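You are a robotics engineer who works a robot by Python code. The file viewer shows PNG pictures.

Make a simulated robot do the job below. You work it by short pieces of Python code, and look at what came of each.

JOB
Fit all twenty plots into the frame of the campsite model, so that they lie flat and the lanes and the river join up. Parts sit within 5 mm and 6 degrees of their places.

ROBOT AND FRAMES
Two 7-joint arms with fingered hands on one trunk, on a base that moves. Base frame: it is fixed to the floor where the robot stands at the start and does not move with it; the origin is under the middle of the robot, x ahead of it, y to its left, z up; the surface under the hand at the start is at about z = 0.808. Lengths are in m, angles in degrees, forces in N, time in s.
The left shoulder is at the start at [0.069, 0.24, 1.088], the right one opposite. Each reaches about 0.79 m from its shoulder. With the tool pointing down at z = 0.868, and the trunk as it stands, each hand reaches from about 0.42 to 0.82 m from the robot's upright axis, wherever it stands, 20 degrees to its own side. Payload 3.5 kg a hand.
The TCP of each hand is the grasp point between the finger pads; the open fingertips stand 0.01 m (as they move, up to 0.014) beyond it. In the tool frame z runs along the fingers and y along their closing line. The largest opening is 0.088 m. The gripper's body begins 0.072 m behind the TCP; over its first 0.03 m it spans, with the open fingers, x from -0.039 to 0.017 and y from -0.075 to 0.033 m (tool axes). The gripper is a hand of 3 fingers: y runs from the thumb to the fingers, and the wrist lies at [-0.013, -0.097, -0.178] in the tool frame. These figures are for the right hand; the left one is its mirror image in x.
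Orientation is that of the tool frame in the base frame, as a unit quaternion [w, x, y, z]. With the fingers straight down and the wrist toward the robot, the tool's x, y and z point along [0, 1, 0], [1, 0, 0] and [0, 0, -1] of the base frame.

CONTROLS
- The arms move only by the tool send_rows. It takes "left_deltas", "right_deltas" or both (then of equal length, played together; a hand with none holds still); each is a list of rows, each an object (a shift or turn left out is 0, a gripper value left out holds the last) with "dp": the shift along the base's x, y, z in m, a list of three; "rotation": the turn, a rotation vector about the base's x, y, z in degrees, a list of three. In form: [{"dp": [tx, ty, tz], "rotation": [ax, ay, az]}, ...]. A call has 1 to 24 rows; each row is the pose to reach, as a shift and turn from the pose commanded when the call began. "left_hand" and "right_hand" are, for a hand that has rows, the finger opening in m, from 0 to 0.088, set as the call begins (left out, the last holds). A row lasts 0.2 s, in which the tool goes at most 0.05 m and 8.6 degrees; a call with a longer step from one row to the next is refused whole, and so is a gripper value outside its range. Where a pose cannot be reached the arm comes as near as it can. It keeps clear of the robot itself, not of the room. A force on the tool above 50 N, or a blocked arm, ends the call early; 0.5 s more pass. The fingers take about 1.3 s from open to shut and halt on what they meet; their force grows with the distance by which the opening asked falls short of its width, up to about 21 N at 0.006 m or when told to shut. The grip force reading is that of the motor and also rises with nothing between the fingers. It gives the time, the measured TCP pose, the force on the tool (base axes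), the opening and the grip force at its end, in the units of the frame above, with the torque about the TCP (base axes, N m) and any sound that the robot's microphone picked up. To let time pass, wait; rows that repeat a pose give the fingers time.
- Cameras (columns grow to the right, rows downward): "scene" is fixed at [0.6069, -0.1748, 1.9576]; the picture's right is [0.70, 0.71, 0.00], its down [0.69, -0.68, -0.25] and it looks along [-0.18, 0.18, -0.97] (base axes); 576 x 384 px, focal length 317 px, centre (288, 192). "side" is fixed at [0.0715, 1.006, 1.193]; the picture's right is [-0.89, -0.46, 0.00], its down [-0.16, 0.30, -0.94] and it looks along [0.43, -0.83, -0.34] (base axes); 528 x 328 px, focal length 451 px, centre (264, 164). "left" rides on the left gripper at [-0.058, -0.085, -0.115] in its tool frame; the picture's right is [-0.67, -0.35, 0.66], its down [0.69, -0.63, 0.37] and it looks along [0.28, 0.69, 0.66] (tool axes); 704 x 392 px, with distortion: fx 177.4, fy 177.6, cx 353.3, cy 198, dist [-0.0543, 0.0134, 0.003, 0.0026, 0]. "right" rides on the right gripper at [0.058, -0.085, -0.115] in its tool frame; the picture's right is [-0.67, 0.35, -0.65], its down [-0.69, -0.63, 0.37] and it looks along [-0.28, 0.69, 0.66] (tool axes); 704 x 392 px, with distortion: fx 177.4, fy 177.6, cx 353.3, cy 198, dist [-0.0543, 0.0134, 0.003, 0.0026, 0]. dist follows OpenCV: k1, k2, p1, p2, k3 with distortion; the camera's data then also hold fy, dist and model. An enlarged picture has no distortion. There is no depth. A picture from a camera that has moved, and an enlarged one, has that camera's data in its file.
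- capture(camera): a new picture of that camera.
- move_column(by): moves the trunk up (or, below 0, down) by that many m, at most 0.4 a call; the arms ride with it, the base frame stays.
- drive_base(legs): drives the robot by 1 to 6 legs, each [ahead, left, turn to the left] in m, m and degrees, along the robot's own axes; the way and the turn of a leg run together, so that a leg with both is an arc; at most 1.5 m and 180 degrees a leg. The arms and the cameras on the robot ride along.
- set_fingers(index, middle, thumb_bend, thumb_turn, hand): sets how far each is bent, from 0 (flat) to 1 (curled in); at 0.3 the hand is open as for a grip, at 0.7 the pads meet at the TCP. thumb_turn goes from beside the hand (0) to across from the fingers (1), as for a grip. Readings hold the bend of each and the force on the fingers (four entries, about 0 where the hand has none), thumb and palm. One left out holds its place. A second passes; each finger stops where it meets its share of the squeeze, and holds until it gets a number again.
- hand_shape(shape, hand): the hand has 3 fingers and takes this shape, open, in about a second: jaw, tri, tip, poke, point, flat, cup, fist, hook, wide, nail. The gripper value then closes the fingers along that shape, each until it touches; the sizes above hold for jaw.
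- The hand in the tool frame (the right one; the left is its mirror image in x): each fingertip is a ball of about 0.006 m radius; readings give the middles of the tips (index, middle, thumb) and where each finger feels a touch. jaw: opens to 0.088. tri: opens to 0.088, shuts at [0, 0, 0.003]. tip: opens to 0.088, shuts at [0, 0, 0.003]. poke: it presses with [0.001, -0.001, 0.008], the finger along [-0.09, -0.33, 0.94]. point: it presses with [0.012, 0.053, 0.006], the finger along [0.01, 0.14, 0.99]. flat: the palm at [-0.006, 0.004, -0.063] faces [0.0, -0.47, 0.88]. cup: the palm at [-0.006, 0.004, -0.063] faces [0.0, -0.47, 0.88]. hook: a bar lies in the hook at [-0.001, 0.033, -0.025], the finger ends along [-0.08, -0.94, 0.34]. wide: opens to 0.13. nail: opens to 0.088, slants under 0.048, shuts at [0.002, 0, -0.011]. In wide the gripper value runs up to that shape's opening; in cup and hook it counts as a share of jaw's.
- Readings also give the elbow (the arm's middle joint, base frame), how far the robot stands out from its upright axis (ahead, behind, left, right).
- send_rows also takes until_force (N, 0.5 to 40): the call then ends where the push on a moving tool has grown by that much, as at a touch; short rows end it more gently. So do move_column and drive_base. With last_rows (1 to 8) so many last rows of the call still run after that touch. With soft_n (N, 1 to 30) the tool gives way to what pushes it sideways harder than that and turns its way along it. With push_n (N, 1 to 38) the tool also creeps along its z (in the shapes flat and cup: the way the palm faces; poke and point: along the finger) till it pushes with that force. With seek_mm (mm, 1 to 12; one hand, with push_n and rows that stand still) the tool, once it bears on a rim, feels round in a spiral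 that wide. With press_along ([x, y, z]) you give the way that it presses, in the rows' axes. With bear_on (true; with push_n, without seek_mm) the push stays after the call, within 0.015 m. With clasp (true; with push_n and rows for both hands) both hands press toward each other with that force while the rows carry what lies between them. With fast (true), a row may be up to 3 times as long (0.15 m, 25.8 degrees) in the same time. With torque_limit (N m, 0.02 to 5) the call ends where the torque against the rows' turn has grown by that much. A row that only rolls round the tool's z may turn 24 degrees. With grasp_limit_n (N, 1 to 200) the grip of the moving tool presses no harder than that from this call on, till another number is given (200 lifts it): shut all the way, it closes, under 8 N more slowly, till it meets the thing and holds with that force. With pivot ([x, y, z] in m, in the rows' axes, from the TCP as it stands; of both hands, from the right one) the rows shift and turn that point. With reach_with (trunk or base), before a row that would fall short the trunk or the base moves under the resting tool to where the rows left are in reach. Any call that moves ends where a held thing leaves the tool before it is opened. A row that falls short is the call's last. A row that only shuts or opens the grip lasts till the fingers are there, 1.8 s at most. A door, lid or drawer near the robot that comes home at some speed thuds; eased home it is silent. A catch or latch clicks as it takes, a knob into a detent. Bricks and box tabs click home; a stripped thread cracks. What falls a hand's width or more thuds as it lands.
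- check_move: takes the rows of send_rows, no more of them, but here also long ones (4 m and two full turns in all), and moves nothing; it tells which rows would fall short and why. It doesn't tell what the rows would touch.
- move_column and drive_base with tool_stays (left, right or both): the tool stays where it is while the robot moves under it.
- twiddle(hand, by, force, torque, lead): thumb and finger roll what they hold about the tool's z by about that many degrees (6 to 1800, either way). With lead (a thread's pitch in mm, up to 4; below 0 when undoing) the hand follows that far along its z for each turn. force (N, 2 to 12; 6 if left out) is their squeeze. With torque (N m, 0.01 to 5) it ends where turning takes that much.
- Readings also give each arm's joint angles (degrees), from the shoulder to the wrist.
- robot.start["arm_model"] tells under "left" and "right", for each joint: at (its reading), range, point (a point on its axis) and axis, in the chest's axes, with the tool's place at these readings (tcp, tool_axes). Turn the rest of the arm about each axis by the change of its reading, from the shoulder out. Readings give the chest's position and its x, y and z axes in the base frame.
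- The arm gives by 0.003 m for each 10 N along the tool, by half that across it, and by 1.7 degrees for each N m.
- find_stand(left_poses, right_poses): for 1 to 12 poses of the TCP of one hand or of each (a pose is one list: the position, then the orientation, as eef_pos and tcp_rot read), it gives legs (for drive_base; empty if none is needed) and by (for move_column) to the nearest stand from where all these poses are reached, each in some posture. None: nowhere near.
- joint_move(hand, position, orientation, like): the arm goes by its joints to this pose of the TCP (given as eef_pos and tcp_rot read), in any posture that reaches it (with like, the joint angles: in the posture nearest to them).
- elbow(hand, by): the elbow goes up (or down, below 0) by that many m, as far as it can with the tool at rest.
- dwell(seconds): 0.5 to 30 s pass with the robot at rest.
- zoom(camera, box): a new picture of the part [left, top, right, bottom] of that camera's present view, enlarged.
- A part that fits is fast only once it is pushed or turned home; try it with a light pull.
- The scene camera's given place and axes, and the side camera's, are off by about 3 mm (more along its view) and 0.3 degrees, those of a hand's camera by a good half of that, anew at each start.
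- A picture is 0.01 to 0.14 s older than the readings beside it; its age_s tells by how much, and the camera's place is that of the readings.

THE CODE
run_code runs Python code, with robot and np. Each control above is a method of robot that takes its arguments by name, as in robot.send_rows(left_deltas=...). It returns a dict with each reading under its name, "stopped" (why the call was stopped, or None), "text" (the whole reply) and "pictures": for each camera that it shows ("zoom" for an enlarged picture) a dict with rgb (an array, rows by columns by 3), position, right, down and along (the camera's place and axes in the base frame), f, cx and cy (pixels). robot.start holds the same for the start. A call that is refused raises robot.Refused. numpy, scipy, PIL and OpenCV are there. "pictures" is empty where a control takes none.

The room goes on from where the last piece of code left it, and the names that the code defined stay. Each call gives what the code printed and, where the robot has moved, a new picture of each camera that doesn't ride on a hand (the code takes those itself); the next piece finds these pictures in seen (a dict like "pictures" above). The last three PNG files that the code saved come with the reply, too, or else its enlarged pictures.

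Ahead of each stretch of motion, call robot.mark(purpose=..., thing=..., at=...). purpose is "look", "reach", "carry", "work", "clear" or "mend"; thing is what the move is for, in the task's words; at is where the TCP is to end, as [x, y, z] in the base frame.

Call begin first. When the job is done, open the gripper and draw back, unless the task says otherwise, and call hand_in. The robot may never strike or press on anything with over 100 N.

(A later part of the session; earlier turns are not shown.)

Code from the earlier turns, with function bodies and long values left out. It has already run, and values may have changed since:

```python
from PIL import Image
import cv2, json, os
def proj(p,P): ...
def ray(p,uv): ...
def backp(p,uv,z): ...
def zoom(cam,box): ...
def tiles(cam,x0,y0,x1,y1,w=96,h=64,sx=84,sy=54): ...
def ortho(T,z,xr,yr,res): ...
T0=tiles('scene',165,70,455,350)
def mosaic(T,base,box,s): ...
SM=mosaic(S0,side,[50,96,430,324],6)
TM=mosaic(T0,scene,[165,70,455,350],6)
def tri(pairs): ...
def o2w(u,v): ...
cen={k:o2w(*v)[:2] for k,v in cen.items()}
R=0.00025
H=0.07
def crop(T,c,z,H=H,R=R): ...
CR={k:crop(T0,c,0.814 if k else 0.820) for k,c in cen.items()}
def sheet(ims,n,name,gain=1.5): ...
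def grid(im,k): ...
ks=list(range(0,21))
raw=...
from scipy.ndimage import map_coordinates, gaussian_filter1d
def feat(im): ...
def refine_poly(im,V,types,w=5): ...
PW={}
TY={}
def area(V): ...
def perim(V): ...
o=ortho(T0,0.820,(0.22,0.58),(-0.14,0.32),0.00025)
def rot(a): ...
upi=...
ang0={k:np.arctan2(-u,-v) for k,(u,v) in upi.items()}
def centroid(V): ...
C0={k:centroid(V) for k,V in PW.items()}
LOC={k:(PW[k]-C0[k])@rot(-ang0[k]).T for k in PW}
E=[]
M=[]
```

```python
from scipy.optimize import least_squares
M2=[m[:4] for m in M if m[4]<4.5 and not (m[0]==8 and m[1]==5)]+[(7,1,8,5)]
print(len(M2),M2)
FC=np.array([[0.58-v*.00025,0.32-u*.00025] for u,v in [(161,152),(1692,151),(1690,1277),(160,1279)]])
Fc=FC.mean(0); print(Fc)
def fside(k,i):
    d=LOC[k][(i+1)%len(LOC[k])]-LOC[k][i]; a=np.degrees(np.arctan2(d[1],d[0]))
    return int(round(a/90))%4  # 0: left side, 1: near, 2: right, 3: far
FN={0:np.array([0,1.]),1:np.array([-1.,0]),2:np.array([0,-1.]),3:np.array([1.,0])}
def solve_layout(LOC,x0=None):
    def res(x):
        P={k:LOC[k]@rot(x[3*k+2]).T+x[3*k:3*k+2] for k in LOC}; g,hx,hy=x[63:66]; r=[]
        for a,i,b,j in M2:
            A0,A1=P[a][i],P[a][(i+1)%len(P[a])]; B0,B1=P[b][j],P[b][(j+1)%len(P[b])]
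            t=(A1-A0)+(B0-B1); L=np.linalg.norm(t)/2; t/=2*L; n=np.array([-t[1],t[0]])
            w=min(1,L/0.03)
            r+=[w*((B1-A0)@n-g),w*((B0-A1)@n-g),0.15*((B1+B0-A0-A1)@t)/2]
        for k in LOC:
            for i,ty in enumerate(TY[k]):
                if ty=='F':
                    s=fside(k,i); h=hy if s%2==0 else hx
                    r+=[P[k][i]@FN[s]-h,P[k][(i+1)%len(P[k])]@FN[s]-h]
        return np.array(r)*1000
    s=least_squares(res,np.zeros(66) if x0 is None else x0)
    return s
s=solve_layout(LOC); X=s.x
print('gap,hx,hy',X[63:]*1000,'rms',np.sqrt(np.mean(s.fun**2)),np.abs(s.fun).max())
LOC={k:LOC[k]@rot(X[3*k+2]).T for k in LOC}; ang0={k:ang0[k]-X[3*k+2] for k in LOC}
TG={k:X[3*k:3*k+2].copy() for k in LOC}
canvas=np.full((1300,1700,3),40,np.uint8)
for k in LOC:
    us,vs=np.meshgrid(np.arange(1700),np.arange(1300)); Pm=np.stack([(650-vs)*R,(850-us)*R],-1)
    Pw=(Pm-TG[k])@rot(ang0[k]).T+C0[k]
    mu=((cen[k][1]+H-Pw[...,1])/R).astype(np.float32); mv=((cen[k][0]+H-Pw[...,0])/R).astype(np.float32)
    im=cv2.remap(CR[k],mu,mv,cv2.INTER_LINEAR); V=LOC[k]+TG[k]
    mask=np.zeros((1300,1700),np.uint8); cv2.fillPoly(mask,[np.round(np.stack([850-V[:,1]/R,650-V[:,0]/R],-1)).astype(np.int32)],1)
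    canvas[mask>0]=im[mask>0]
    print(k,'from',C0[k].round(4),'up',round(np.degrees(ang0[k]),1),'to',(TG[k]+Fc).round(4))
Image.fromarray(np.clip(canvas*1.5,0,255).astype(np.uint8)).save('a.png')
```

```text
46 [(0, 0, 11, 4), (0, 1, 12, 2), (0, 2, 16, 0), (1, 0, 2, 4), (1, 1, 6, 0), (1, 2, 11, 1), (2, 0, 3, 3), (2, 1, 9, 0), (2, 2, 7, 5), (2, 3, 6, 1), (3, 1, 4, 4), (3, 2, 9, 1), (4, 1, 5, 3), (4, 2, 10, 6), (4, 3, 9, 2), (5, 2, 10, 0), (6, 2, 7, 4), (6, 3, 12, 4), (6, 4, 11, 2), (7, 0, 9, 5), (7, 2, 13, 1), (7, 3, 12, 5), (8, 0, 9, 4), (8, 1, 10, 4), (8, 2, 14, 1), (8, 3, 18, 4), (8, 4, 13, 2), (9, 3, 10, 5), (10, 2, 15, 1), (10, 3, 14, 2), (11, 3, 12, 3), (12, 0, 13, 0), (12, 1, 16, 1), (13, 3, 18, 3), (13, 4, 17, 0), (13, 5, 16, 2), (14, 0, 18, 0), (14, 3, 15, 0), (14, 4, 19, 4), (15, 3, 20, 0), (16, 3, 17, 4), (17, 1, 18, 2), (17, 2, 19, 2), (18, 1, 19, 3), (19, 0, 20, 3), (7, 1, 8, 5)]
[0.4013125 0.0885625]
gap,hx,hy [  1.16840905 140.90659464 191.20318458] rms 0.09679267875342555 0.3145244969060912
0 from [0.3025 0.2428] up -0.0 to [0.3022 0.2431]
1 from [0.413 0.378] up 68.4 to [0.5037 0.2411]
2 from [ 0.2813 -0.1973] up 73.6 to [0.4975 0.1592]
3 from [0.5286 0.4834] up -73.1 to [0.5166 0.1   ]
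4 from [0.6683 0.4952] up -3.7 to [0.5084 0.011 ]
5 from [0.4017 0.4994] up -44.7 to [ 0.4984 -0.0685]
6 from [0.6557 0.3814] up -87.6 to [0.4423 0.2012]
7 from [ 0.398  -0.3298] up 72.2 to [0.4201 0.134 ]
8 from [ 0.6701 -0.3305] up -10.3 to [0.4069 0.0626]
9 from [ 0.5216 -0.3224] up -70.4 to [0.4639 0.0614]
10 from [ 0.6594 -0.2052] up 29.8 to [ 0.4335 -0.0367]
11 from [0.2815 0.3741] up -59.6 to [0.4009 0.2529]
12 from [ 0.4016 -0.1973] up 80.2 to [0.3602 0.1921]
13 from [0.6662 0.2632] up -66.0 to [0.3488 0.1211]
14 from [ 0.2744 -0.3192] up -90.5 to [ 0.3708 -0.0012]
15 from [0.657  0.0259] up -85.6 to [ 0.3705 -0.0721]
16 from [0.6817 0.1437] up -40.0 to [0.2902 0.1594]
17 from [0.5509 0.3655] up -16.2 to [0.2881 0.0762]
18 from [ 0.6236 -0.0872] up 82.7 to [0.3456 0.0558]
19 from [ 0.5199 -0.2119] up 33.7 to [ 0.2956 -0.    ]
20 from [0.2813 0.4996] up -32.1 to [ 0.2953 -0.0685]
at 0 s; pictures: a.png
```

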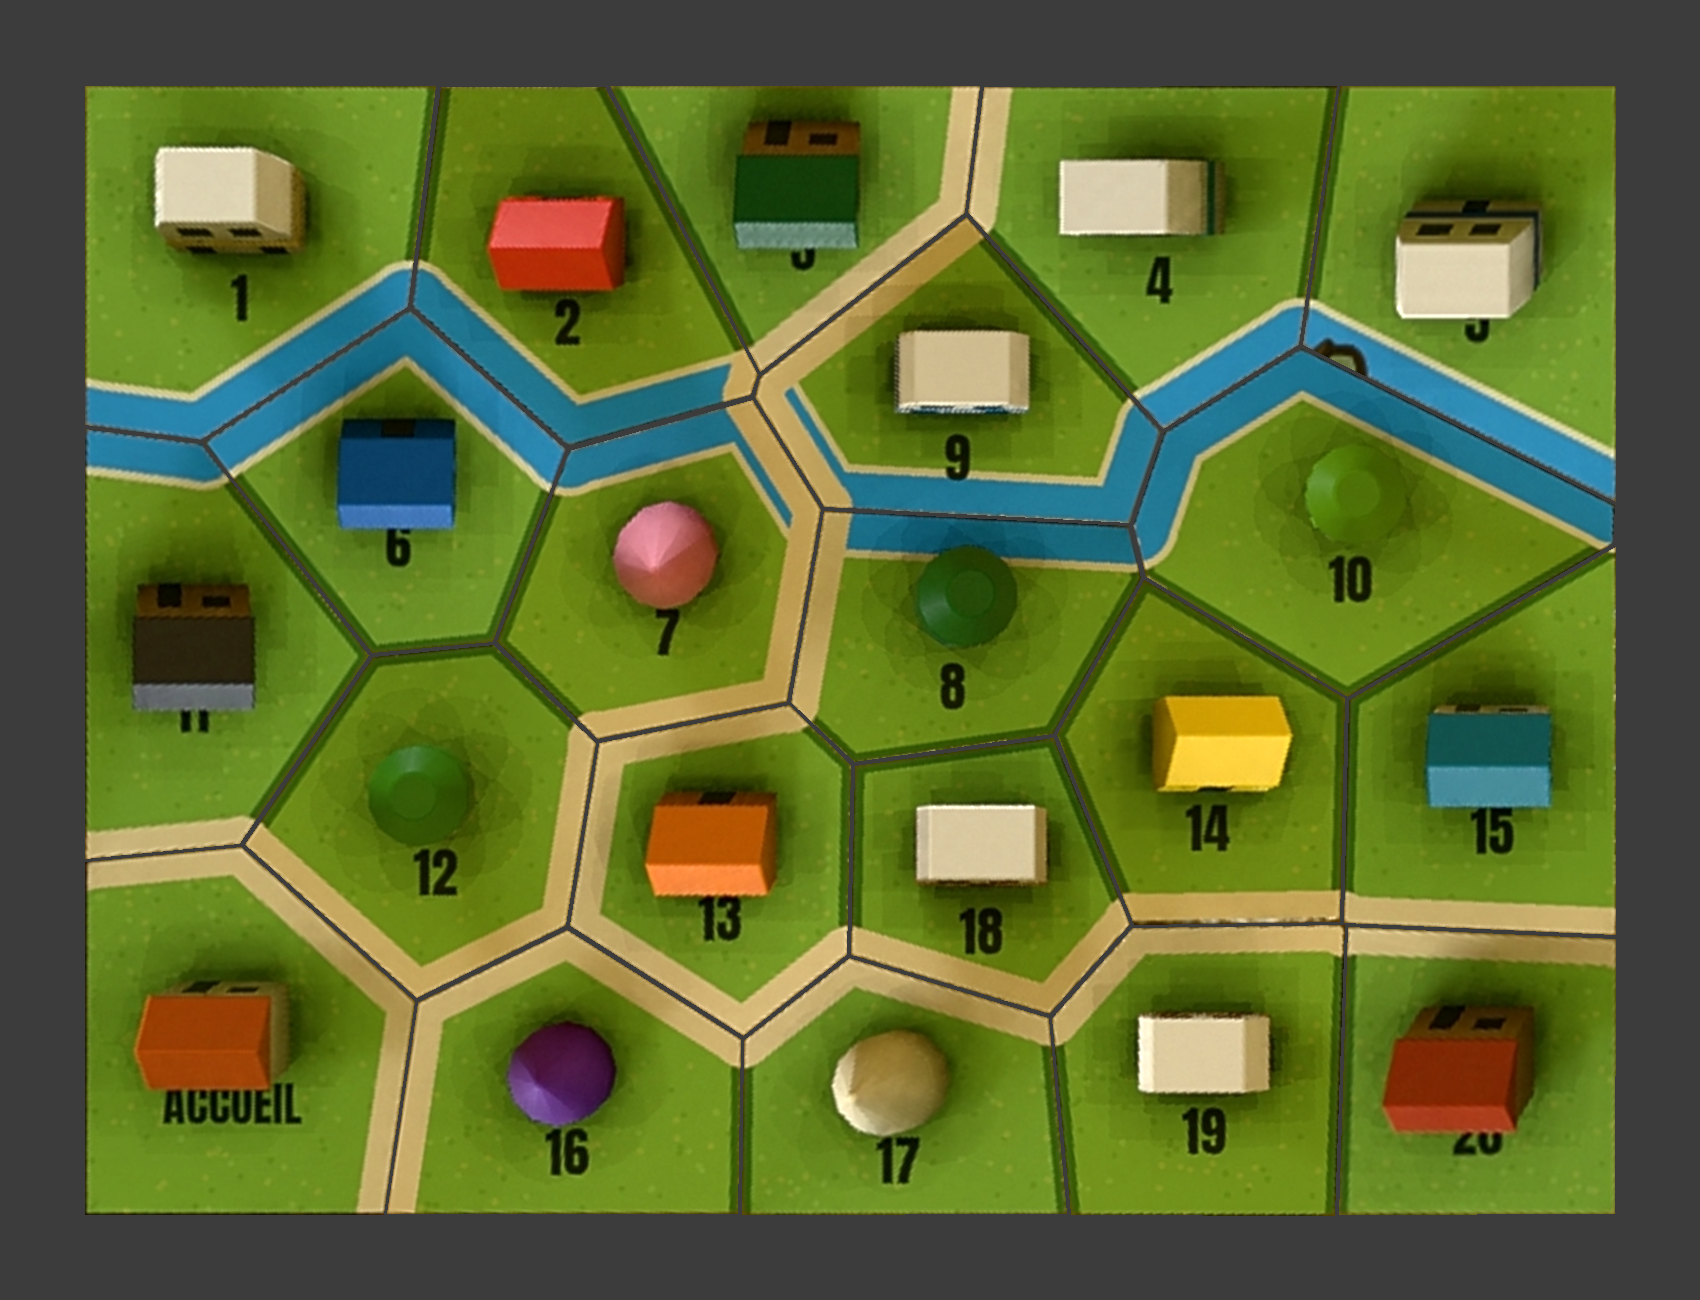

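```python
from scipy.spatial.transform import Rotation as Rot
R0=np.array([[0,1,0],[1,0,0],[0,0,-1.]]).T
def Rz(a): return Rot.from_euler('z',a,degrees=True).as_matrix()
def Ryaw(a): return Rz(a)@R0
def q2R(q): return Rot.from_quat([q[1],q[2],q[3],q[0]]).as_matrix()
def R2q(Rm): q=Rot.from_matrix(Rm).as_quat(); return [float(q[3]),float(q[0]),float(q[1]),float(q[2])]
st=robot.start
for hand,ks_ in [('left',[1,3,4,5,6,11,13,16,17,20]),('right',[2,7,8,9,10,12,14,15,18,19])]:
    p0=np.array(st[hand+'_eef_pos'])
    for k in ks_:
        a=np.degrees(ang0[k])
        rows=[{'dp':list(np.r_[C0[k],0.83]-p0),'rotation':[0,0,a]},{'dp':list(np.r_[TG[k]+Fc,0.85]-p0),'rotation':[0,0,0]}]
        r=robot.check_move(**{hand+'_deltas':rows})
        print(hand,k,r['text'])
print(r.keys())
a=zoom('scene',[200,290,340,384]); b=zoom('side',[200,0,360,130])
Image.fromarray(np.clip(a['rgb']*1.6,0,255).astype(np.uint8)).save('a.png');Image.fromarray(b['rgb']).save('b.png')
```

```text
left 1 every row is in reach
left fingertips at the last pose, as now bent (base frame): [[0.551, 0.234, 0.85], [0.552, 0.248, 0.849], [0.452, 0.239, 0.851]]
left 3 every row is in reach
left fingertips at the last pose, as now bent (base frame): [[0.564, 0.093, 0.85], [0.565, 0.107, 0.849], [0.465, 0.098, 0.851]]
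left 4 every row is in reach
left fingertips at the last pose, as now bent (base frame): [[0.556, 0.004, 0.85], [0.557, 0.018, 0.849], [0.457, 0.009, 0.851]]
left 5 every row is in reach
left fingertips at the last pose, as now bent (base frame): [[0.546, -0.075, 0.85], [0.547, -0.061, 0.849], [0.447, -0.07, 0.851]]
left 6 left hand would fall short: row 1 (row 1: the arm is stretched; short by 0.03 m and 8.0 degrees; another posture of the arm reaches the last pose; with reach_with the robot looks for a place from which the rows are in reach)
left fingertips at the last pose, as now bent (base frame): [[0.49, 0.195, 0.85], [0.491, 0.209, 0.849], [0.391, 0.2, 0.851]]
left 11 every row is in reach
left fingertips at the last pose, as now bent (base frame): [[0.448, 0.246, 0.85], [0.449, 0.26, 0.849], [0.349, 0.251, 0.851]]
left 13 left hand would fall short: row 2 (row 2: the arm would meet the robot's body; short by 0.052 m and 9.0 degrees; the last pose is in reach with the trunk moved by 0.05 m; with reach_with the robot looks for a place from which the rows are in reach)
left fingertips at the last pose, as now bent (base frame): [[0.396, 0.114, 0.85], [0.397, 0.128, 0.849], [0.297, 0.119, 0.851]]
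left 16 left hand would fall short: row 2 (row 2: joint 4 at its end (1 is at the shoulder); short by 0.109 m and 11.0 degrees; the last pose is in reach with the trunk moved by 0.1 m; with reach_with the robot looks for a place from which the rows are in reach)
left fingertips at the last pose, as now bent (base frame): [[0.338, 0.153, 0.85], [0.339, 0.167, 0.849], [0.239, 0.158, 0.851]]
left 17 left hand would fall short: row 2 (row 2: joint 1, 2, 4 at its end (1 is at the shoulder); short by 0.124 m and 5.0 degrees; the last pose is in reach with the trunk moved by 0.1 m; with reach_with the robot looks for a place from which the rows are in reach)
left fingertips at the last pose, as now bent (base frame): [[0.336, 0.07, 0.85], [0.337, 0.084, 0.849], [0.237, 0.075, 0.851]]
left 20 left hand would fall short: row 2 (row 2: joint 4 at its end (1 is at the shoulder); short by 0.437 m and 25.0 degrees; the last pose is in reach with the trunk moved by 0.05 m; with reach_with the robot looks for a place from which the rows are in reach)
left fingertips at the last pose, as now bent (base frame): [[0.343, -0.075, 0.85], [0.344, -0.061, 0.849], [0.244, -0.07, 0.851]]
right 2 right hand would fall short: row 1, 2 (row 1: joint 4 at its end (1 is at the shoulder); short by 0.238 m and 50.0 degrees; another posture of the arm reaches the last pose; with reach_with the robot looks for a place from which the rows are in reach)
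right fingertips at the last pose, as now bent (base frame): [[0.546, 0.163, 0.849], [0.547, 0.149, 0.848], [0.447, 0.158, 0.85]]
right 7 right hand would fall short: row 1, 2 (row 1: joint 7 at its end (1 is at the shoulder); short by 0.141 m and 24.0 degrees; another posture of the arm reaches the last pose; with reach_with the robot looks for a place from which the rows are in reach)
right fingertips at the last pose, as now bent (base frame): [[0.468, 0.138, 0.849], [0.469, 0.124, 0.848], [0.369, 0.133, 0.85]]
right 8 every row is in reach
right fingertips at the last pose, as now bent (base frame): [[0.455, 0.067, 0.849], [0.456, 0.053, 0.848], [0.356, 0.062, 0.85]]
right 9 every row is in reach
right fingertips at the last pose, as now bent (base frame): [[0.512, 0.065, 0.849], [0.513, 0.051, 0.848], [0.413, 0.06, 0.85]]
right 10 right hand would fall short: row 1 (row 1: joint 7 at its end (1 is at the shoulder); short by 0.009 m and 1.0 degrees; another posture of the arm reaches the last pose; with reach_with the robot looks for a place from which the rows are in reach)
right fingertips at the last pose, as now bent (base frame): [[0.482, -0.033, 0.849], [0.483, -0.047, 0.848], [0.383, -0.038, 0.85]]
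right 12 right hand would fall short: row 1 (row 1: joint 3, 7 at its end (1 is at the shoulder); short by 0.054 m and 13.0 degrees; another posture of the arm reaches the last pose; with reach_with the robot looks for a place from which the rows are in reach)
right fingertips at the last pose, as now bent (base frame): [[0.409, 0.196, 0.849], [0.41, 0.182, 0.848], [0.31, 0.191, 0.85]]
right 14 right hand would fall short: row 1, 2 (row 1: joint 4 at its end (1 is at the shoulder); short by 0.256 m and 53.0 degrees; another posture of the arm reaches the last pose; with reach_with the robot looks for a place from which the rows are in reach)
right fingertips at the last pose, as now bent (base frame): [[0.419, 0.003, 0.849], [0.42, -0.011, 0.848], [0.32, -0.002, 0.85]]
right 15 right hand would fall short: row 1, 2 (row 1: the arm would meet the robot's body; short by 0.061 m and 15.0 degrees; another posture of the arm reaches the last pose; with reach_with the robot looks for a place from which the rows are in reach)
right fingertips at the last pose, as now bent (base frame): [[0.419, -0.068, 0.849], [0.42, -0.082, 0.848], [0.32, -0.073, 0.85]]
right 18 right hand would fall short: row 1, 2 (row 1: joint 7 at its end (1 is at the shoulder); short by 0.124 m and 30.0 degrees; another posture of the arm reaches the last pose; with reach_with the robot looks for a place from which the rows are in reach)
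right fingertips at the last pose, as now bent (base frame): [[0.394, 0.06, 0.849], [0.395, 0.046, 0.848], [0.295, 0.055, 0.85]]
right 19 right hand would fall short: row 2 (row 2: joint 5 at its end (1 is at the shoulder); short by 0.181 m and 20.0 degrees; another posture of the arm reaches the last pose; with reach_with the robot looks for a place from which the rows are in reach)
right fingertips at the last pose, as now bent (base frame): [[0.344, 0.004, 0.849], [0.345, -0.01, 0.848], [0.245, -0.001, 0.85]]
dict_keys(['stopped', 'text', 'right hand would fall short', 'right fingertips at the last pose, as now bent (base frame)', 'pictures'])
at 0 s; pictures: scene, side, a.png, b.png
```

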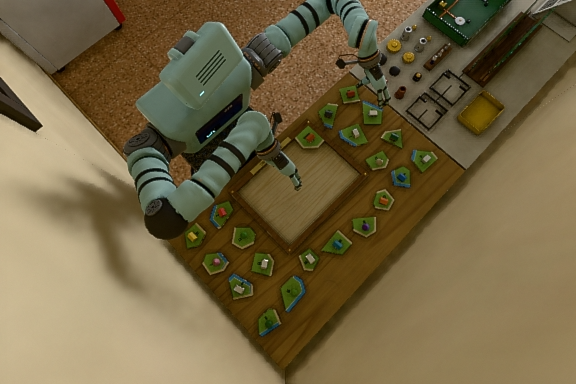

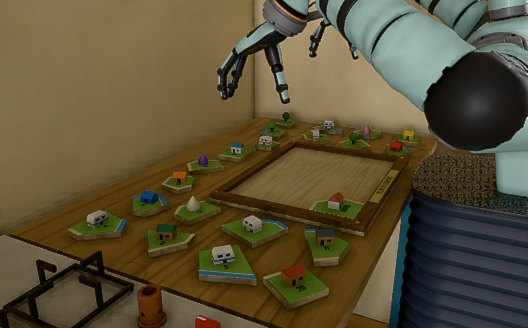

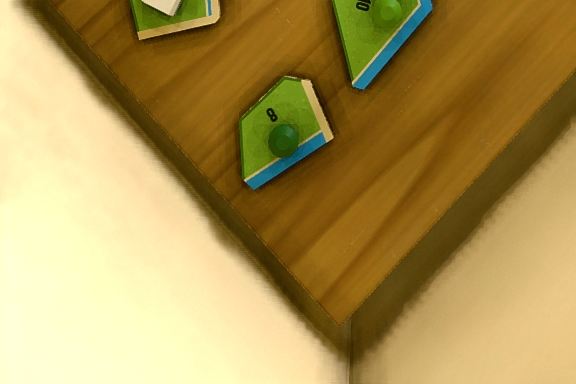

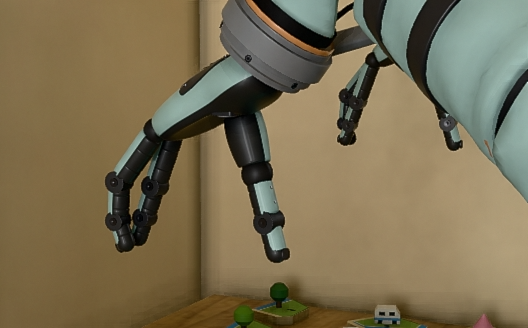

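```python
d1=ray(a,(351,378)); d2=ray(b,(200,200))
t=np.linalg.solve(np.array([d1[:2],-d2[:2]]).T,b['position'][:2]-a['position'][:2]); print('wall corner',a['position']+t[0]*d1)
print('table corner',backp(a,(340,324),0.802))
AM=robot.start['arm_model']
def axrot(ax,th):
    K=np.array([[0,-ax[2],ax[1]],[ax[2],0,-ax[0]],[-ax[1],ax[0],0]]); return np.eye(3)+np.sin(th)*K+(1-np.cos(th))*K@K
for h in AM:
    AM[h]['A']=np.array(AM[h]['axis']); AM[h]['A']/=np.linalg.norm(AM[h]['A'],axis=1)[:,None]
    AM[h]['P']=np.array(AM[h]['point'])
def fk(h,q,ch):
    m=AM[h]; Rm=ch[1].copy(); t=ch[0].copy(); pts=[];axs=[]
    for i in range(7):
        pts.append(Rm@m['P'][i]+t); axs.append(Rm@m['A'][i])
        Ri=axrot(m['A'][i],np.radians(q[i]-m['at'][i])); t=t+Rm@(m['P'][i]-Ri@m['P'][i]); Rm=Rm@Ri
    return Rm@np.array(m['tcp'])+t, Rm@np.array(m['tool_axes']).T, np.array(pts), np.array(axs)
def chest(r): return (np.array(r['chest position']),np.array(r['chest axes']).T)
for h in AM:
    p,Rm,pts,_=fk(h,st[h+'_joint angles'],chest(st)); print(p.round(4),st[h+'_eef_pos'],pts.round(3),st[h+'_elbow'])
L=[list(np.r_[C0[k],0.83])+R2q(Ryaw(np.degrees(ang0[k]))) for k in [4,6,20,11,13,3]]+[list(np.r_[TG[k]+Fc,0.83])+R2q(Ryaw(0)) for k in [20,5,1,16]]
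Rr=[list(np.r_[C0[k],0.83])+R2q(Ryaw(np.degrees(ang0[k]))) for k in [2,14,9,18,15,8]]+[list(np.r_[TG[k]+Fc,0.83])+R2q(Ryaw(0)) for k in [19,2,12]]
print(robot.find_stand(left_poses=L,right_poses=Rr)['text'])
print(robot.find_stand(left_poses=L)['text'])
print(robot.find_stand(right_poses=Rr)['text'])
```

```text
wall corner [ 0.85027499 -0.42789163  0.7648659 ]
table corner [ 0.80882464 -0.39904484  0.802     ]
[0.397  0.3918 1.0581] [0.4005, 0.3938, 1.0549] [[0.071 0.173 1.088]
 [0.069 0.241 1.089]
 [0.065 0.331 1.09 ]
 [0.083 0.542 1.107]
 [0.161 0.514 1.155]
 [0.3   0.404 1.236]
 [0.333 0.404 1.192]] [0.0838, 0.5431, 1.1089]
[0.4018 0.0151 1.0828] [0.4042, 0.0162, 1.0802] [[ 0.071 -0.173  1.088]
 [ 0.092 -0.23   1.116]
 [ 0.164 -0.254  1.165]
 [ 0.339 -0.282  1.283]
 [ 0.344 -0.186  1.287]
 [ 0.305  0.002  1.261]
 [ 0.338  0.002  1.217]] [0.3403, -0.2834, 1.2812]
legs: None
by: None
legs: [[0.0, 0.225, 0.0], [0.0, 0.0, -60.0]]
by: 0.1
legs: [[0.0, -0.075, 0.0], [0.0, 0.0, 90.0]]
by: 0.2
at 0 s; pictures: scene, side
```

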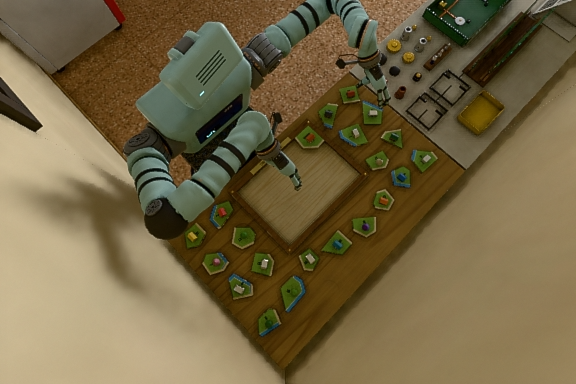

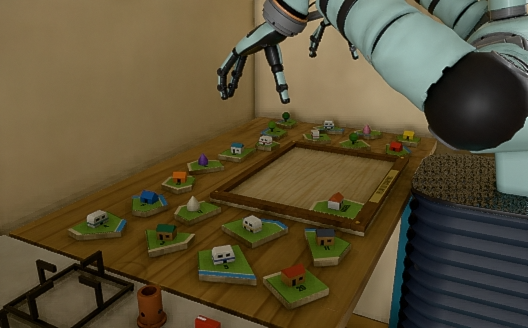

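```python
def sw(uv,z): return backp(SM,np.array(uv,float),z)
def vheight(bot,top,zb):
    B=sw(bot,zb); d=ray(SM,np.array(top,float)); o=SM['position']
    t=((B-o)[:2]@d[:2])/(d[:2]@d[:2]); return (o+t*d)[2]-zb
# pixel coords from a.png (offset y+400)
print('thick 20',vheight((1434,1283),(1433,1245),0.802),'thick5',vheight((1238,1136),(1238,1098),0.802))
print('20 wall',vheight((1439,1146),(1437,1092),0.814), 'base len',np.linalg.norm(sw((1439,1146),.814)-sw((1533,1108),.814)),np.linalg.norm(sw((1439,1146),.814)-sw((1389,1110),.814)))
print('5 base',np.linalg.norm(sw((988,1011),.814)-sw((1109,994),.814)),np.linalg.norm(sw((988,1011),.814)-sw((973,977),.814)))
def sc(k,s=3,w=130):
    c=proj(SM,np.r_[C0[k],0.826]); d=np.linalg.norm(np.r_[C0[k],0.826]-SM['position'])
    f=0.0001*SM['f']/d
    Mx=np.array([[f,0,c[0]-280*f],[0,f,c[1]-280*f]]); return cv2.warpAffine(SM['rgb'],Mx,(560,560),flags=cv2.INTER_CUBIC|cv2.WARP_INVERSE_MAP)
sheet([grid(sc(k),k) for k in [20,5,6,17,12,13,15,16,10]],3,'a.png')
```

```text
thick 20 0.0101807766242632 thick5 0.010835824028220253
20 wall 0.014793099768562246 base len 0.027867441016205176 0.018238743403227762
5 base 0.03130405039348183 0.01695765912790164
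at 0 s; pictures: a.png
```

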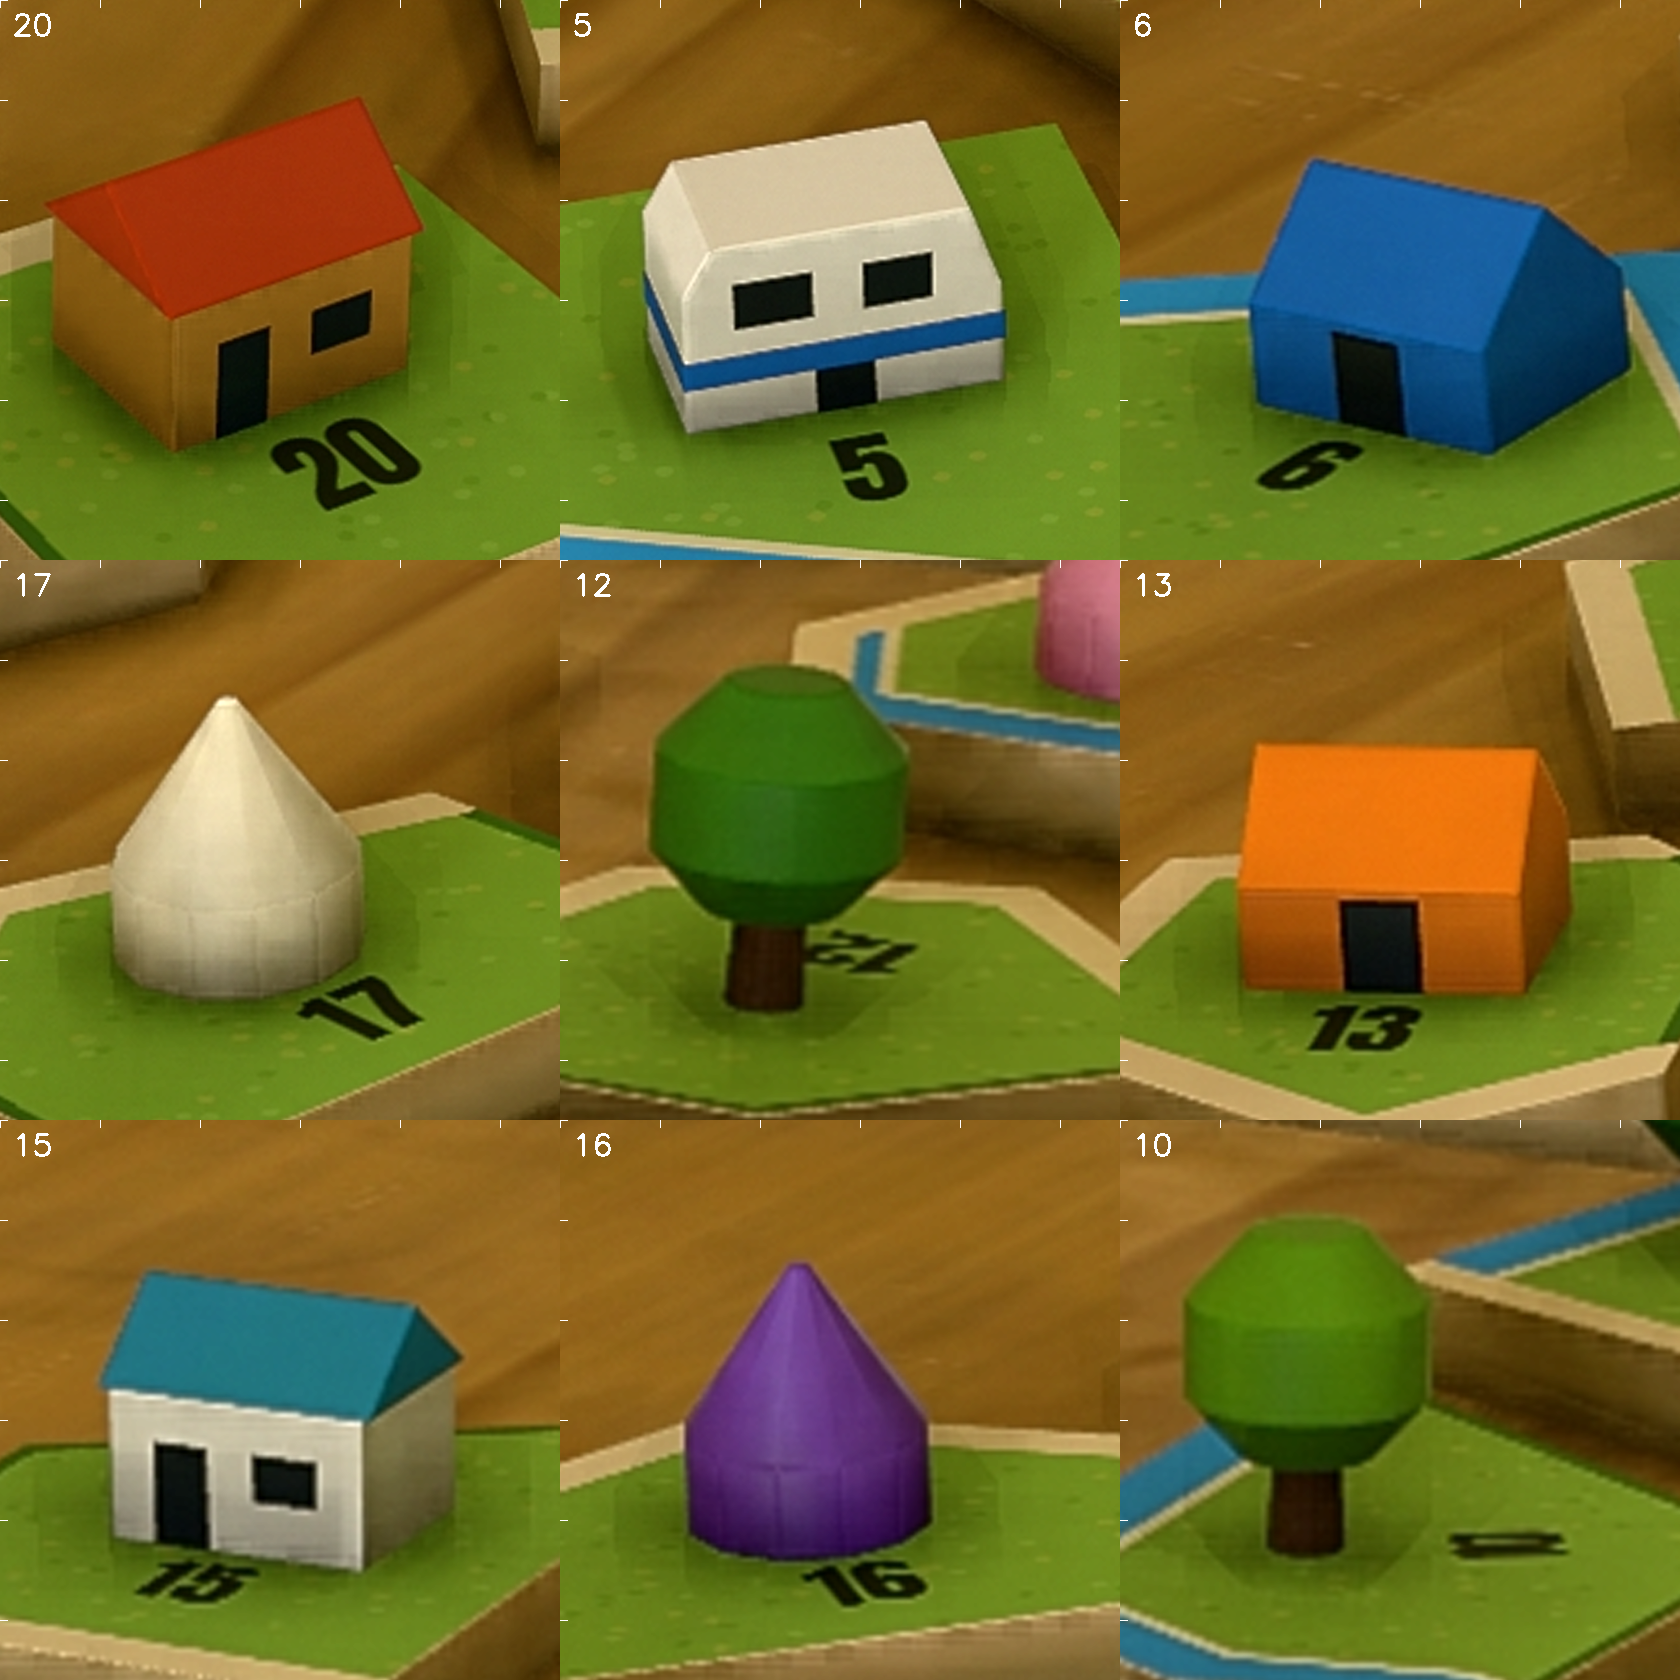

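```python
import matplotlib
```

```text
Traceback (most recent call last):
  File "code13", line 2, in <module>
    import matplotlib
ModuleNotFoundError: No module named 'matplotlib'
at 0 s; pictures: none, as the robot has not moved
```

```python
d=np.arange(-3,15,0.25)/1000
prof={t:[] for t in 'HLRF'}
for k in range(1,21):
    V=PW[k]
    for i,ty in enumerate(TY[k]):
        A,B=V[i],V[(i+1)%len(V)]; L=np.linalg.norm(B-A)
        if L<0.045: continue
        t=(B-A)/L; n=np.array([t[1],-t[0]])
        s=np.arange(0.015,L-0.015,0.001); P=A+s[:,None,None]*t+d[None,:,None]*n
        mu=(cen[k][1]+H-P[...,1])/R; mv=(cen[k][0]+H-P[...,0])/R
        prof[ty].append(np.median(np.stack([map_coordinates(CR[k][...,c].astype(float),[mv,mu],order=1) for c in range(3)],-1),0))
for i,x in enumerate(d): print(round(x*1000,2),*[t+str(np.median(prof[t],0)[i].round().astype(int)) for t in 'HLRF'])
```

```text
-3.0 H[47 31  1] L[43 27  1] R[42 26  1] F[52 34  3]
-2.75 H[47 31  1] L[41 25  1] R[41 26  1] F[51 34  2]
-2.5 H[48 31  2] L[42 27  1] R[41 25  1] F[50 33  2]
-2.25 H[48 31  2] L[45 28  1] R[41 25  1] F[49 36  3]
-2.0 H[47 30  2] L[43 27  1] R[41 25  1] F[50 36  3]
-1.75 H[47 31  2] L[44 28  1] R[41 25  1] F[50 35  3]
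-1.5 H[46 29  1] L[43 27  1] R[40 25  2] F[49 35  2]
-1.25 H[45 29  1] L[40 25  1] R[43 28  5] F[48 34  1]
-1.0 H[43 29  0] L[40 25  0] R[45 32 10] F[46 34  0]
-0.75 H[45 32  0] L[39 23  0] R[41 32 16] F[44 33  0]
-0.5 H[42 34  0] L[45 30  2] R[38 37 27] F[42 35  0]
-0.25 H[42 40  2] L[62 47 14] R[39 46 42] F[48 47  2]
0.0 H[43 46  6] L[91 73 36] R[42 58 59] F[59 63 10]
0.25 H[43 52  9] L[116  97  60] R[43 69 75] F[70 78 19]
0.5 H[42 57  9] L[131 112  72] R[37 74 87] F[81 94 29]
0.75 H[41 59  8] L[133 114  72] R[33 78 94] F[80 96 30]
1.0 H[38 58  5] L[130 111  66] R[27 78 96] F[80 96 27]
1.25 H[35 57  2] L[128 109  63] R[23 78 96] F[76 95 23]
1.5 H[34 56  0] L[128 109  62] R[21 78 96] F[73 94 21]
1.75 H[36 59  1] L[127 108  61] R[20 78 96] F[72 94 19]
2.0 H[46 67  6] L[127 107  60] R[20 78 95] F[72 94 18]
2.25 H[57 79 13] L[127 108  60] R[20 78 95] F[72 94 18]
2.5 H[67 89 20] L[126 107  60] R[21 78 95] F[72 94 19]
2.75 H[72 94 21] L[126 106  60] R[20 78 95] F[71 94 20]
3.0 H[72 93 20] L[126 105  60] R[21 78 95] F[71 94 18]
3.25 H[71 92 18] L[126 105  60] R[21 78 94] F[71 94 18]
3.5 H[69 90 16] L[126 105  60] R[21 78 94] F[71 94 18]
3.75 H[69 90 15] L[126 105  60] R[21 78 94] F[71 94 18]
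4.0 H[68 90 15] L[126 105  59] R[20 78 94] F[71 94 18]
4.25 H[68 89 15] L[126 105  58] R[20 78 94] F[71 93 18]
4.5 H[68 89 15] L[126 105  58] R[21 78 94] F[70 93 18]
4.75 H[68 88 15] L[126 105  58] R[20 78 94] F[70 93 18]
5.0 H[68 88 14] L[126 105  58] R[20 78 94] F[70 93 18]
5.25 H[68 88 15] L[126 105  58] R[20 78 94] F[70 93 18]
5.5 H[68 88 14] L[126 106  57] R[20 77 94] F[68 92 18]
5.75 H[68 88 14] L[126 108  58] R[20 77 94] F[68 90 18]
6.0 H[68 88 14] L[122 109  57] R[20 77 94] F[69 90 18]
6.25 H[67 88 14] L[115 106  54] R[19 76 93] F[68 89 18]
6.5 H[67 88 15] L[103  99  44] R[19 76 93] F[67 90 18]
6.75 H[67 88 14] L[86 90 29] R[19 75 93] F[67 90 18]
7.0 H[66 87 14] L[75 84 18] R[19 75 93] F[68 89 18]
7.25 H[66 87 14] L[70 82 13] R[20 75 92] F[68 88 18]
7.5 H[66 87 14] L[68 84 13] R[20 74 92] F[68 88 18]
7.75 H[66 87 14] L[68 86 12] R[21 73 91] F[68 88 18]
8.0 H[66 87 14] L[68 86 12] R[23 71 86] F[67 88 17]
8.25 H[65 87 14] L[68 86 12] R[25 69 80] F[66 88 17]
8.5 H[65 86 14] L[67 86 12] R[33 70 77] F[66 87 17]
8.75 H[64 85 14] L[67 86 11] R[47 75 74] F[65 87 18]
9.0 H[64 84 14] L[67 86 12] R[67 87 76] F[66 88 17]
9.25 H[64 84 13] L[67 86 11] R[ 91 101  80] F[66 88 17]
9.5 H[63 83 12] L[66 86 11] R[110 108  79] F[66 88 17]
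9.75 H[63 83 12] L[66 86 11] R[116 112  75] F[67 88 17]
10.0 H[64 83 12] L[65 86 11] R[116 109  71] F[66 88 17]
10.25 H[63 82 12] L[65 86 11] R[116 107  66] F[66 87 16]
10.5 H[63 82 12] L[65 86 11] R[114 107  61] F[66 87 15]
10.75 H[62 83 13] L[65 85 11] R[106 103  53] F[65 87 15]
11.0 H[62 82 12] L[64 84 11] R[94 95 41] F[65 88 16]
11.25 H[62 82 12] L[64 83 10] R[79 87 28] F[66 88 16]
11.5 H[62 81 11] L[63 83 10] R[70 81 16] F[65 87 15]
11.75 H[62 81 12] L[63 82 10] R[65 77 11] F[64 86 15]
12.0 H[62 81 12] L[64 83 10] R[62 77 10] F[65 87 15]
12.25 H[62 81 12] L[64 82 10] R[63 80 10] F[64 87 15]
12.5 H[62 81 12] L[62 81 10] R[63 81 10] F[64 86 15]
12.75 H[62 80 12] L[62 81  9] R[62 81 10] F[64 85 15]
13.0 H[62 80 13] L[61 80  9] R[62 81  9] F[62 84 15]
13.25 H[63 80 13] L[61 80  9] R[62 81  8] F[63 84 15]
13.5 H[64 80 13] L[60 79  8] R[62 81  8] F[63 84 15]
13.75 H[63 79 12] L[59 79  8] R[61 80  8] F[63 85 15]
14.0 H[63 79 12] L[59 79  8] R[62 80  9] F[63 85 15]
14.25 H[63 80 11] L[60 79  8] R[61 79  9] F[64 85 15]
14.5 H[63 80 11] L[59 78  8] R[61 79  9] F[64 84 15]
14.75 H[62 81 12] L[60 78  8] R[60 78  8] F[62 83 16]
at 0 s; pictures: none, as the robot has not moved
```

```python
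OFF={'H':0.00215,'L':0.0066,'R':0.0111,'F':0.0}
def clip_poly(P,a,n):
    out=[]
    for i in range(len(P)):
        p,q=P[i],P[(i+1)%len(P)]; dp,dq=(p-a)@n,(q-a)@n
        if dp>=0: out.append(p)
        if dp*dq<0: out.append(p+(q-p)*dp/(dp-dq))
    return np.array(out)
def build_model(k):
    V=LOC[k]; G=V.copy(); ls=[]
    for i,ty in enumerate(TY[k]):
        A,B=V[i],V[(i+1)%len(V)]; L=np.linalg.norm(B-A); t=(B-A)/L; n=np.array([t[1],-t[0]])
        if L<0.015: continue
        o=OFF[ty]
        if (k,i) in [(7,0),(9,5)]: o=0.0111
        G=clip_poly(G,A+n*o,n); ls.append((A,t,n,o,ty))
    P=[];N=[];T=[];I=[]
    for j,(A,t,n,o,ty) in enumerate(ls):
        on=G[np.abs((G-A)@n-o)<1e-6]
        if len(on)<2: continue
        s=(on-A)@t; s=np.arange(s.min()+0.003,s.max()-0.003,0.001)
        oo=0.009 if ty=='R' else OFF[ty]
        for x in s: P.append(A+t*x+n*oo); N.append(n); T.append('HLRF'.index(ty)); I.append(j)
    return dict(P=np.array(P),N=np.array(N),T=np.array(T),I=np.array(I))
MOD={k:build_model(k) for k in LOC}
CC={c:np.zeros(6) for c in ['scene','side','left','right']}
def camR(p):
    Rm=np.array([p['right'],p['down'],p['along']]).T; u,_,vt=np.linalg.svd(Rm); return u@vt
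def corr(p,cam,cc=None):
    cc=CC[cam] if cc is None else cc
    Rm=camR(p); q=dict(p); q['position']=p['position']+Rm@cc[:3]; R2=Rm@Rot.from_rotvec(cc[3:]).as_matrix()
    q['right'],q['down'],q['along']=R2.T; return q
def pose2(x,y,yaw,z): return (Rz(np.degrees(yaw)),np.array([x,y,z]))
def to3(P): return np.concatenate([P,np.zeros(P.shape[:-1]+(1,))],-1)
FW=np.array([[.5,.5,0],[-1,0,0],[1,0,0],[-1.5,1.5,0]])
def measure(p,cam,k,pose,w=0.002):
    q=corr(p,cam); m=MOD[k]; Rm,t=pose
    d=np.arange(-w-0.002,w+0.00201,0.0001)
    P=to3(m['P'][:,None,:]+d[None,:,None]*m['N'][:,None,:])@Rm.T+t
    uv=proj(q,P); h_,w_=p['rgb'].shape[:2]
    ok=(uv[...,0].min(1)>2)&(uv[...,0].max(1)<w_-2)&(uv[...,1].min(1)>2)&(uv[...,1].max(1)<h_-2)
    C=cv2.remap(p['rgb'].astype(np.float32),(uv[...,0]-.5).astype(np.float32),(uv[...,1]-.5).astype(np.float32),cv2.INTER_LINEAR)
    f=(C*FW[m['T']][:,None,:]).sum(-1); g=gaussian_filter1d(f,3,axis=1,order=1)
    # class test either side
    Cs=gaussian_filter1d(C,2,axis=1); ci=np.roll(Cs,-11,1); co=np.roll(Cs,11,1); T=m['T'][:,None]
    green=lambda c:(c[...,1]>1.08*c[...,0])&(c[...,1]>1.7*c[...,2])&(c[...,1]>18)
    blue=lambda c:(c[...,2]>1.5*c[...,0])&(c[...,2]>0.95*c[...,1])&(c[...,2]>25)
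    beige=lambda c:(c[...,0]>0.97*c[...,1])&(c[...,2]>0.3*c[...,0])&(c[...,0]>50)
    good=np.where(T==0,green(ci)&green(co)&(ci[...,1]>1.15*co[...,1]),np.where(T==1,beige(co)&(green(ci)|blue(ci))&(co[...,0]>1.2*ci[...,0]),np.where(T==2,blue(co)&(ci[...,0]>1.6*co[...,0])&(ci[...,0]>50),green(ci)&~green(co))))
    g2=np.where(good&(np.abs(d)<=w)[None,:],g,-1); j=np.clip(np.argmax(g2,1),1,len(d)-2); ii=np.arange(len(j))
    ok&=(g2[ii,j]>0.6)&(g[ii,j]>=g[ii,j-1])&(g[ii,j]>=g[ii,j+1])
    den=g[ii,j-1]-2*g[ii,j]+g[ii,j+1]; dd=d[j]+0.0001*np.clip(0.5*(g[ii,j-1]-g[ii,j+1])/np.where(np.abs(den)>1e-9,den,1),-.5,.5)
    Pw=to3(m['P']+dd[:,None]*m['N'])@Rm.T+t
    rc=(Pw-q['position'])@camR(q); rc/=np.linalg.norm(rc,axis=1)[:,None]
    return dict(cam=cam,k=k,idx=ii[ok],rays=rc[ok],cp={a:p[a] for a in ['position','right','down','along']},n=len(ok))
def oresid(o,pose,cc=None,s=1.0):
    q=corr(o['cp'],o['cam'],cc); m=MOD[o['k']]; Rm,t=pose
    D=o['rays']@np.array([q['right'],q['down'],q['along']])@Rm; c=(q['position']-t)@Rm
    P=to3(m['P'][o['idx']]*s); N=m['N'][o['idx']]; Tn=to3(np.stack([-N[:,1],N[:,0]],-1))
    nn=np.cross(D,Tn); nn/=np.linalg.norm(nn,axis=1)[:,None]
    return ((c-P)*nn).sum(1)*1000
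def fit2(pics,k,x,z,ws=(0.004,0.002,0.001),freez=False):
    x=np.r_[np.array(x[:3],float),z]
    for w in ws:
        obs=[measure(p,c,k,pose2(*x),w) for c,p in pics]; obs=[o for o in obs if len(o['idx'])>5]
        if not obs: return x,[],9
        x0=x.copy()
        f=lambda y:np.concatenate([oresid(o,pose2(y[0],y[1],y[2],y[3] if freez else z)) for o in obs]+[(y-x0)*[100,100,3,100]])
        s=least_squares(f,x,loss='soft_l1',f_scale=0.2,x_scale=[1e-3,1e-3,.02,1e-3]); x=s.x
    return x,obs,np.median(np.abs(s.fun))
DIM={'scene':(576,384),'side':(528,328),'left':(704,392),'right':(704,392)}
def shot(cam,base,P,margin=0.012):
    P=np.asarray(P); c=P.mean(0); P=P+(P-c)/np.linalg.norm(P-c,axis=1)[:,None]*margin
    uv=proj(corr(base,cam),P); W,Hh=DIM[cam]; lo=uv.min(0); hi=uv.max(0); m=(lo+hi)/2
    if not(0<m[0]<W and 0<m[1]<Hh): return None
    s=min(max((hi[0]-lo[0])/W,(hi[1]-lo[1])/Hh,1/6),0.9); w,h=W*s,Hh*s
    x0=np.clip(m[0]-w/2,0,W-w-1e-6); y0=np.clip(m[1]-h/2,0,Hh-h-1e-6)
    return zoom(cam,[x0,y0,x0+w,y0+h])
def outline(k,pose): return to3(LOC[k])@pose[0].T+pose[1]
ZT=0.814; ZF=0.820
POS={k:np.r_[C0[k],ang0[k]] for k in LOC}; ZZ={k:ZT for k in LOC}; ZZ[0]=ZF
PIC0=[]
for k in LOC:
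    PIC0.append((k,'scene',TM)); PIC0.append((k,'side',SM))
    for c in ['left','right']:
        p=shot(c,st['pictures'][c],outline(k,pose2(*POS[k],ZZ[k])))
        if p is not None: PIC0.append((k,c,p))
for k,c,p in PIC0:
    x,obs,e=fit2([(c,p)],k,POS[k],ZZ[k],ws=(0.008,0.004,0.002,0.001))
    print(k,c,((x[:3]-POS[k])*[1000,1000,57.3]).round(1),[len(o['idx']) for o in obs],len(MOD[k]['P']),round(e,2))
```

```text
0 scene [-0. -0. -0.] [261] 261 0.06
0 side [ 3.5 -1.   0.3] [174] 261 0.08
0 left [ 2.4 -3.4 -0.1] [191] 261 0.23
1 scene [ 0.  0. -0.] [264] 264 0.06
1 side [-0.   2.   0.2] [200] 264 0.08
1 left [ 1.5 -4.1  0.2] [264] 264 0.53
2 scene [ 0.1  0.  -0.2] [220] 220 0.1
2 side [ 1.6 11.  -0.1] [142] 220 0.06
3 scene [-0.1  0.1 -0. ] [221] 221 0.09
3 side [-1.6  1.4  0.1] [181] 221 0.08
3 left [ 0.3 -4.8  0. ] [210] 221 0.2
3 right [-1.5 -3.   0. ] [199] 221 0.03
4 scene [ 0.  -0.1 -0.2] [241] 241 0.08
4 side [-2.3  1.7  0.5] [197] 241 0.14
4 left [-0.5 -4.8  0.1] [194] 241 0.17
4 right [-1.6 -3.  -0.2] [201] 241 0.09
5 scene [ 0.  -0.1  0. ] [274] 274 0.09
5 side [0.5 0.6 0. ] [213] 274 0.13
5 left [ 1.2 -4.8  0. ] [165] 274 0.04
6 scene [-0.1  0.  -0. ] [188] 188 0.07
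6 side [-2.5  3.1  0. ] [155] 188 0.18
6 left [-0.9 -3.8  0. ] [176] 188 0.19
6 right [-1.6 -2.7  0.1] [175] 188 0.06
7 scene [-0.1 -0.   0.2] [181] 182 0.09
7 side [-0.2 15.2  1.1] [53] 182 0.23
7 right [-1.6 -1.9  0.3] [181] 182 0.07
8 scene [-0.1  0.1  0. ] [173] 191 0.1
8 side [-2.2 15.  -0.1] [103] 191 0.04
8 right [-2.  -1.4 -0.2] [40] 191 0.02
9 scene [-0.   0.1 -0.1] [185] 190 0.1
9 side [-0.4  7.6 -0.4] [23] 190 0.05
9 right [-1.7 -1.8 -0. ] [142] 190 0.06
10 scene [-0.2  0.1  0.1] [236] 238 0.06
10 side [-2.4  3.5  0.1] [70] 238 0.04
10 right [-1.5 -2.3  0.3] [45] 238 0.03
11 scene [-0.1  0.  -0. ] [238] 239 0.09
11 side [1.2 1.6 0.2] [165] 239 0.07
11 left [ 2.9 -4.3  0.1] [236] 239 0.45
12 scene [ 0.1 -0.1  0.1] [202] 202 0.07
12 side [ 0.2 12.4  0.4] [129] 202 0.16
12 right [-1.4 -2.5 -0. ] [202] 202 0.04
13 scene [ 0.  -0.1  0.1] [177] 177 0.13
13 side [-2.4  4.9  0.3] [142] 177 0.14
13 left [-1.2 -2.3  0.1] [153] 177 0.15
13 right [-1.3 -2.7  0.1] [153] 177 0.07
14 scene [ 0.1 -0.3  0.3] [210] 210 0.18
14 side [ 2.2 12.7  0.2] [81] 210 0.06
15 scene [-0.  -0.1  0. ] [253] 253 0.06
15 side [-4.5 40.7 -0.1] [62] 253 0.05
15 left [-1.3  0.3 -0.2] [221] 253 0.16
15 right [-1.5 -2.4  0. ] [233] 253 0.08
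16 scene [-0.  -0.1 -0. ] [221] 221 0.04
16 side [-2.7  6.5  0.2] [177] 221 0.19
16 left [-1.2 -0.9 -0.2] [205] 221 0.3
16 right [-1.5 -2.8  0. ] [210] 221 0.11
17 scene [ 0. -0.  0.] [209] 209 0.07
17 side [-1.4  2.9  0. ] [179] 209 0.16
17 left [ 0.2 -3.4 -0.1] [201] 209 0.32
17 right [-1.2 -3.   0. ] [203] 209 0.05
18 scene [ 0.1  0.1 -0.1] [174] 174 0.07
18 side [-2.2 10.5 -0.5] [89] 174 0.18
18 left [-1.2  2.3 -0.2] [130] 174 0.15
18 right [-1.6 -2.3  0.1] [151] 174 0.04
19 scene [ 0.  -0.   0.1] [220] 220 0.1
19 side [ 20.1 -19.2  -1.3] [39] 220 0.06
19 right [-1.4 -1.9  0.1] [100] 220 0.04
20 scene [ 0.  0. -0.] [235] 235 0.08
20 side [1.5 0.3 0.2] [194] 235 0.26
20 left [ 2.7 -5.8  0.2] [155] 235 0.14
at 0 s; pictures: 125_zoom.png, 126_zoom.png, 127_zoom.png
```

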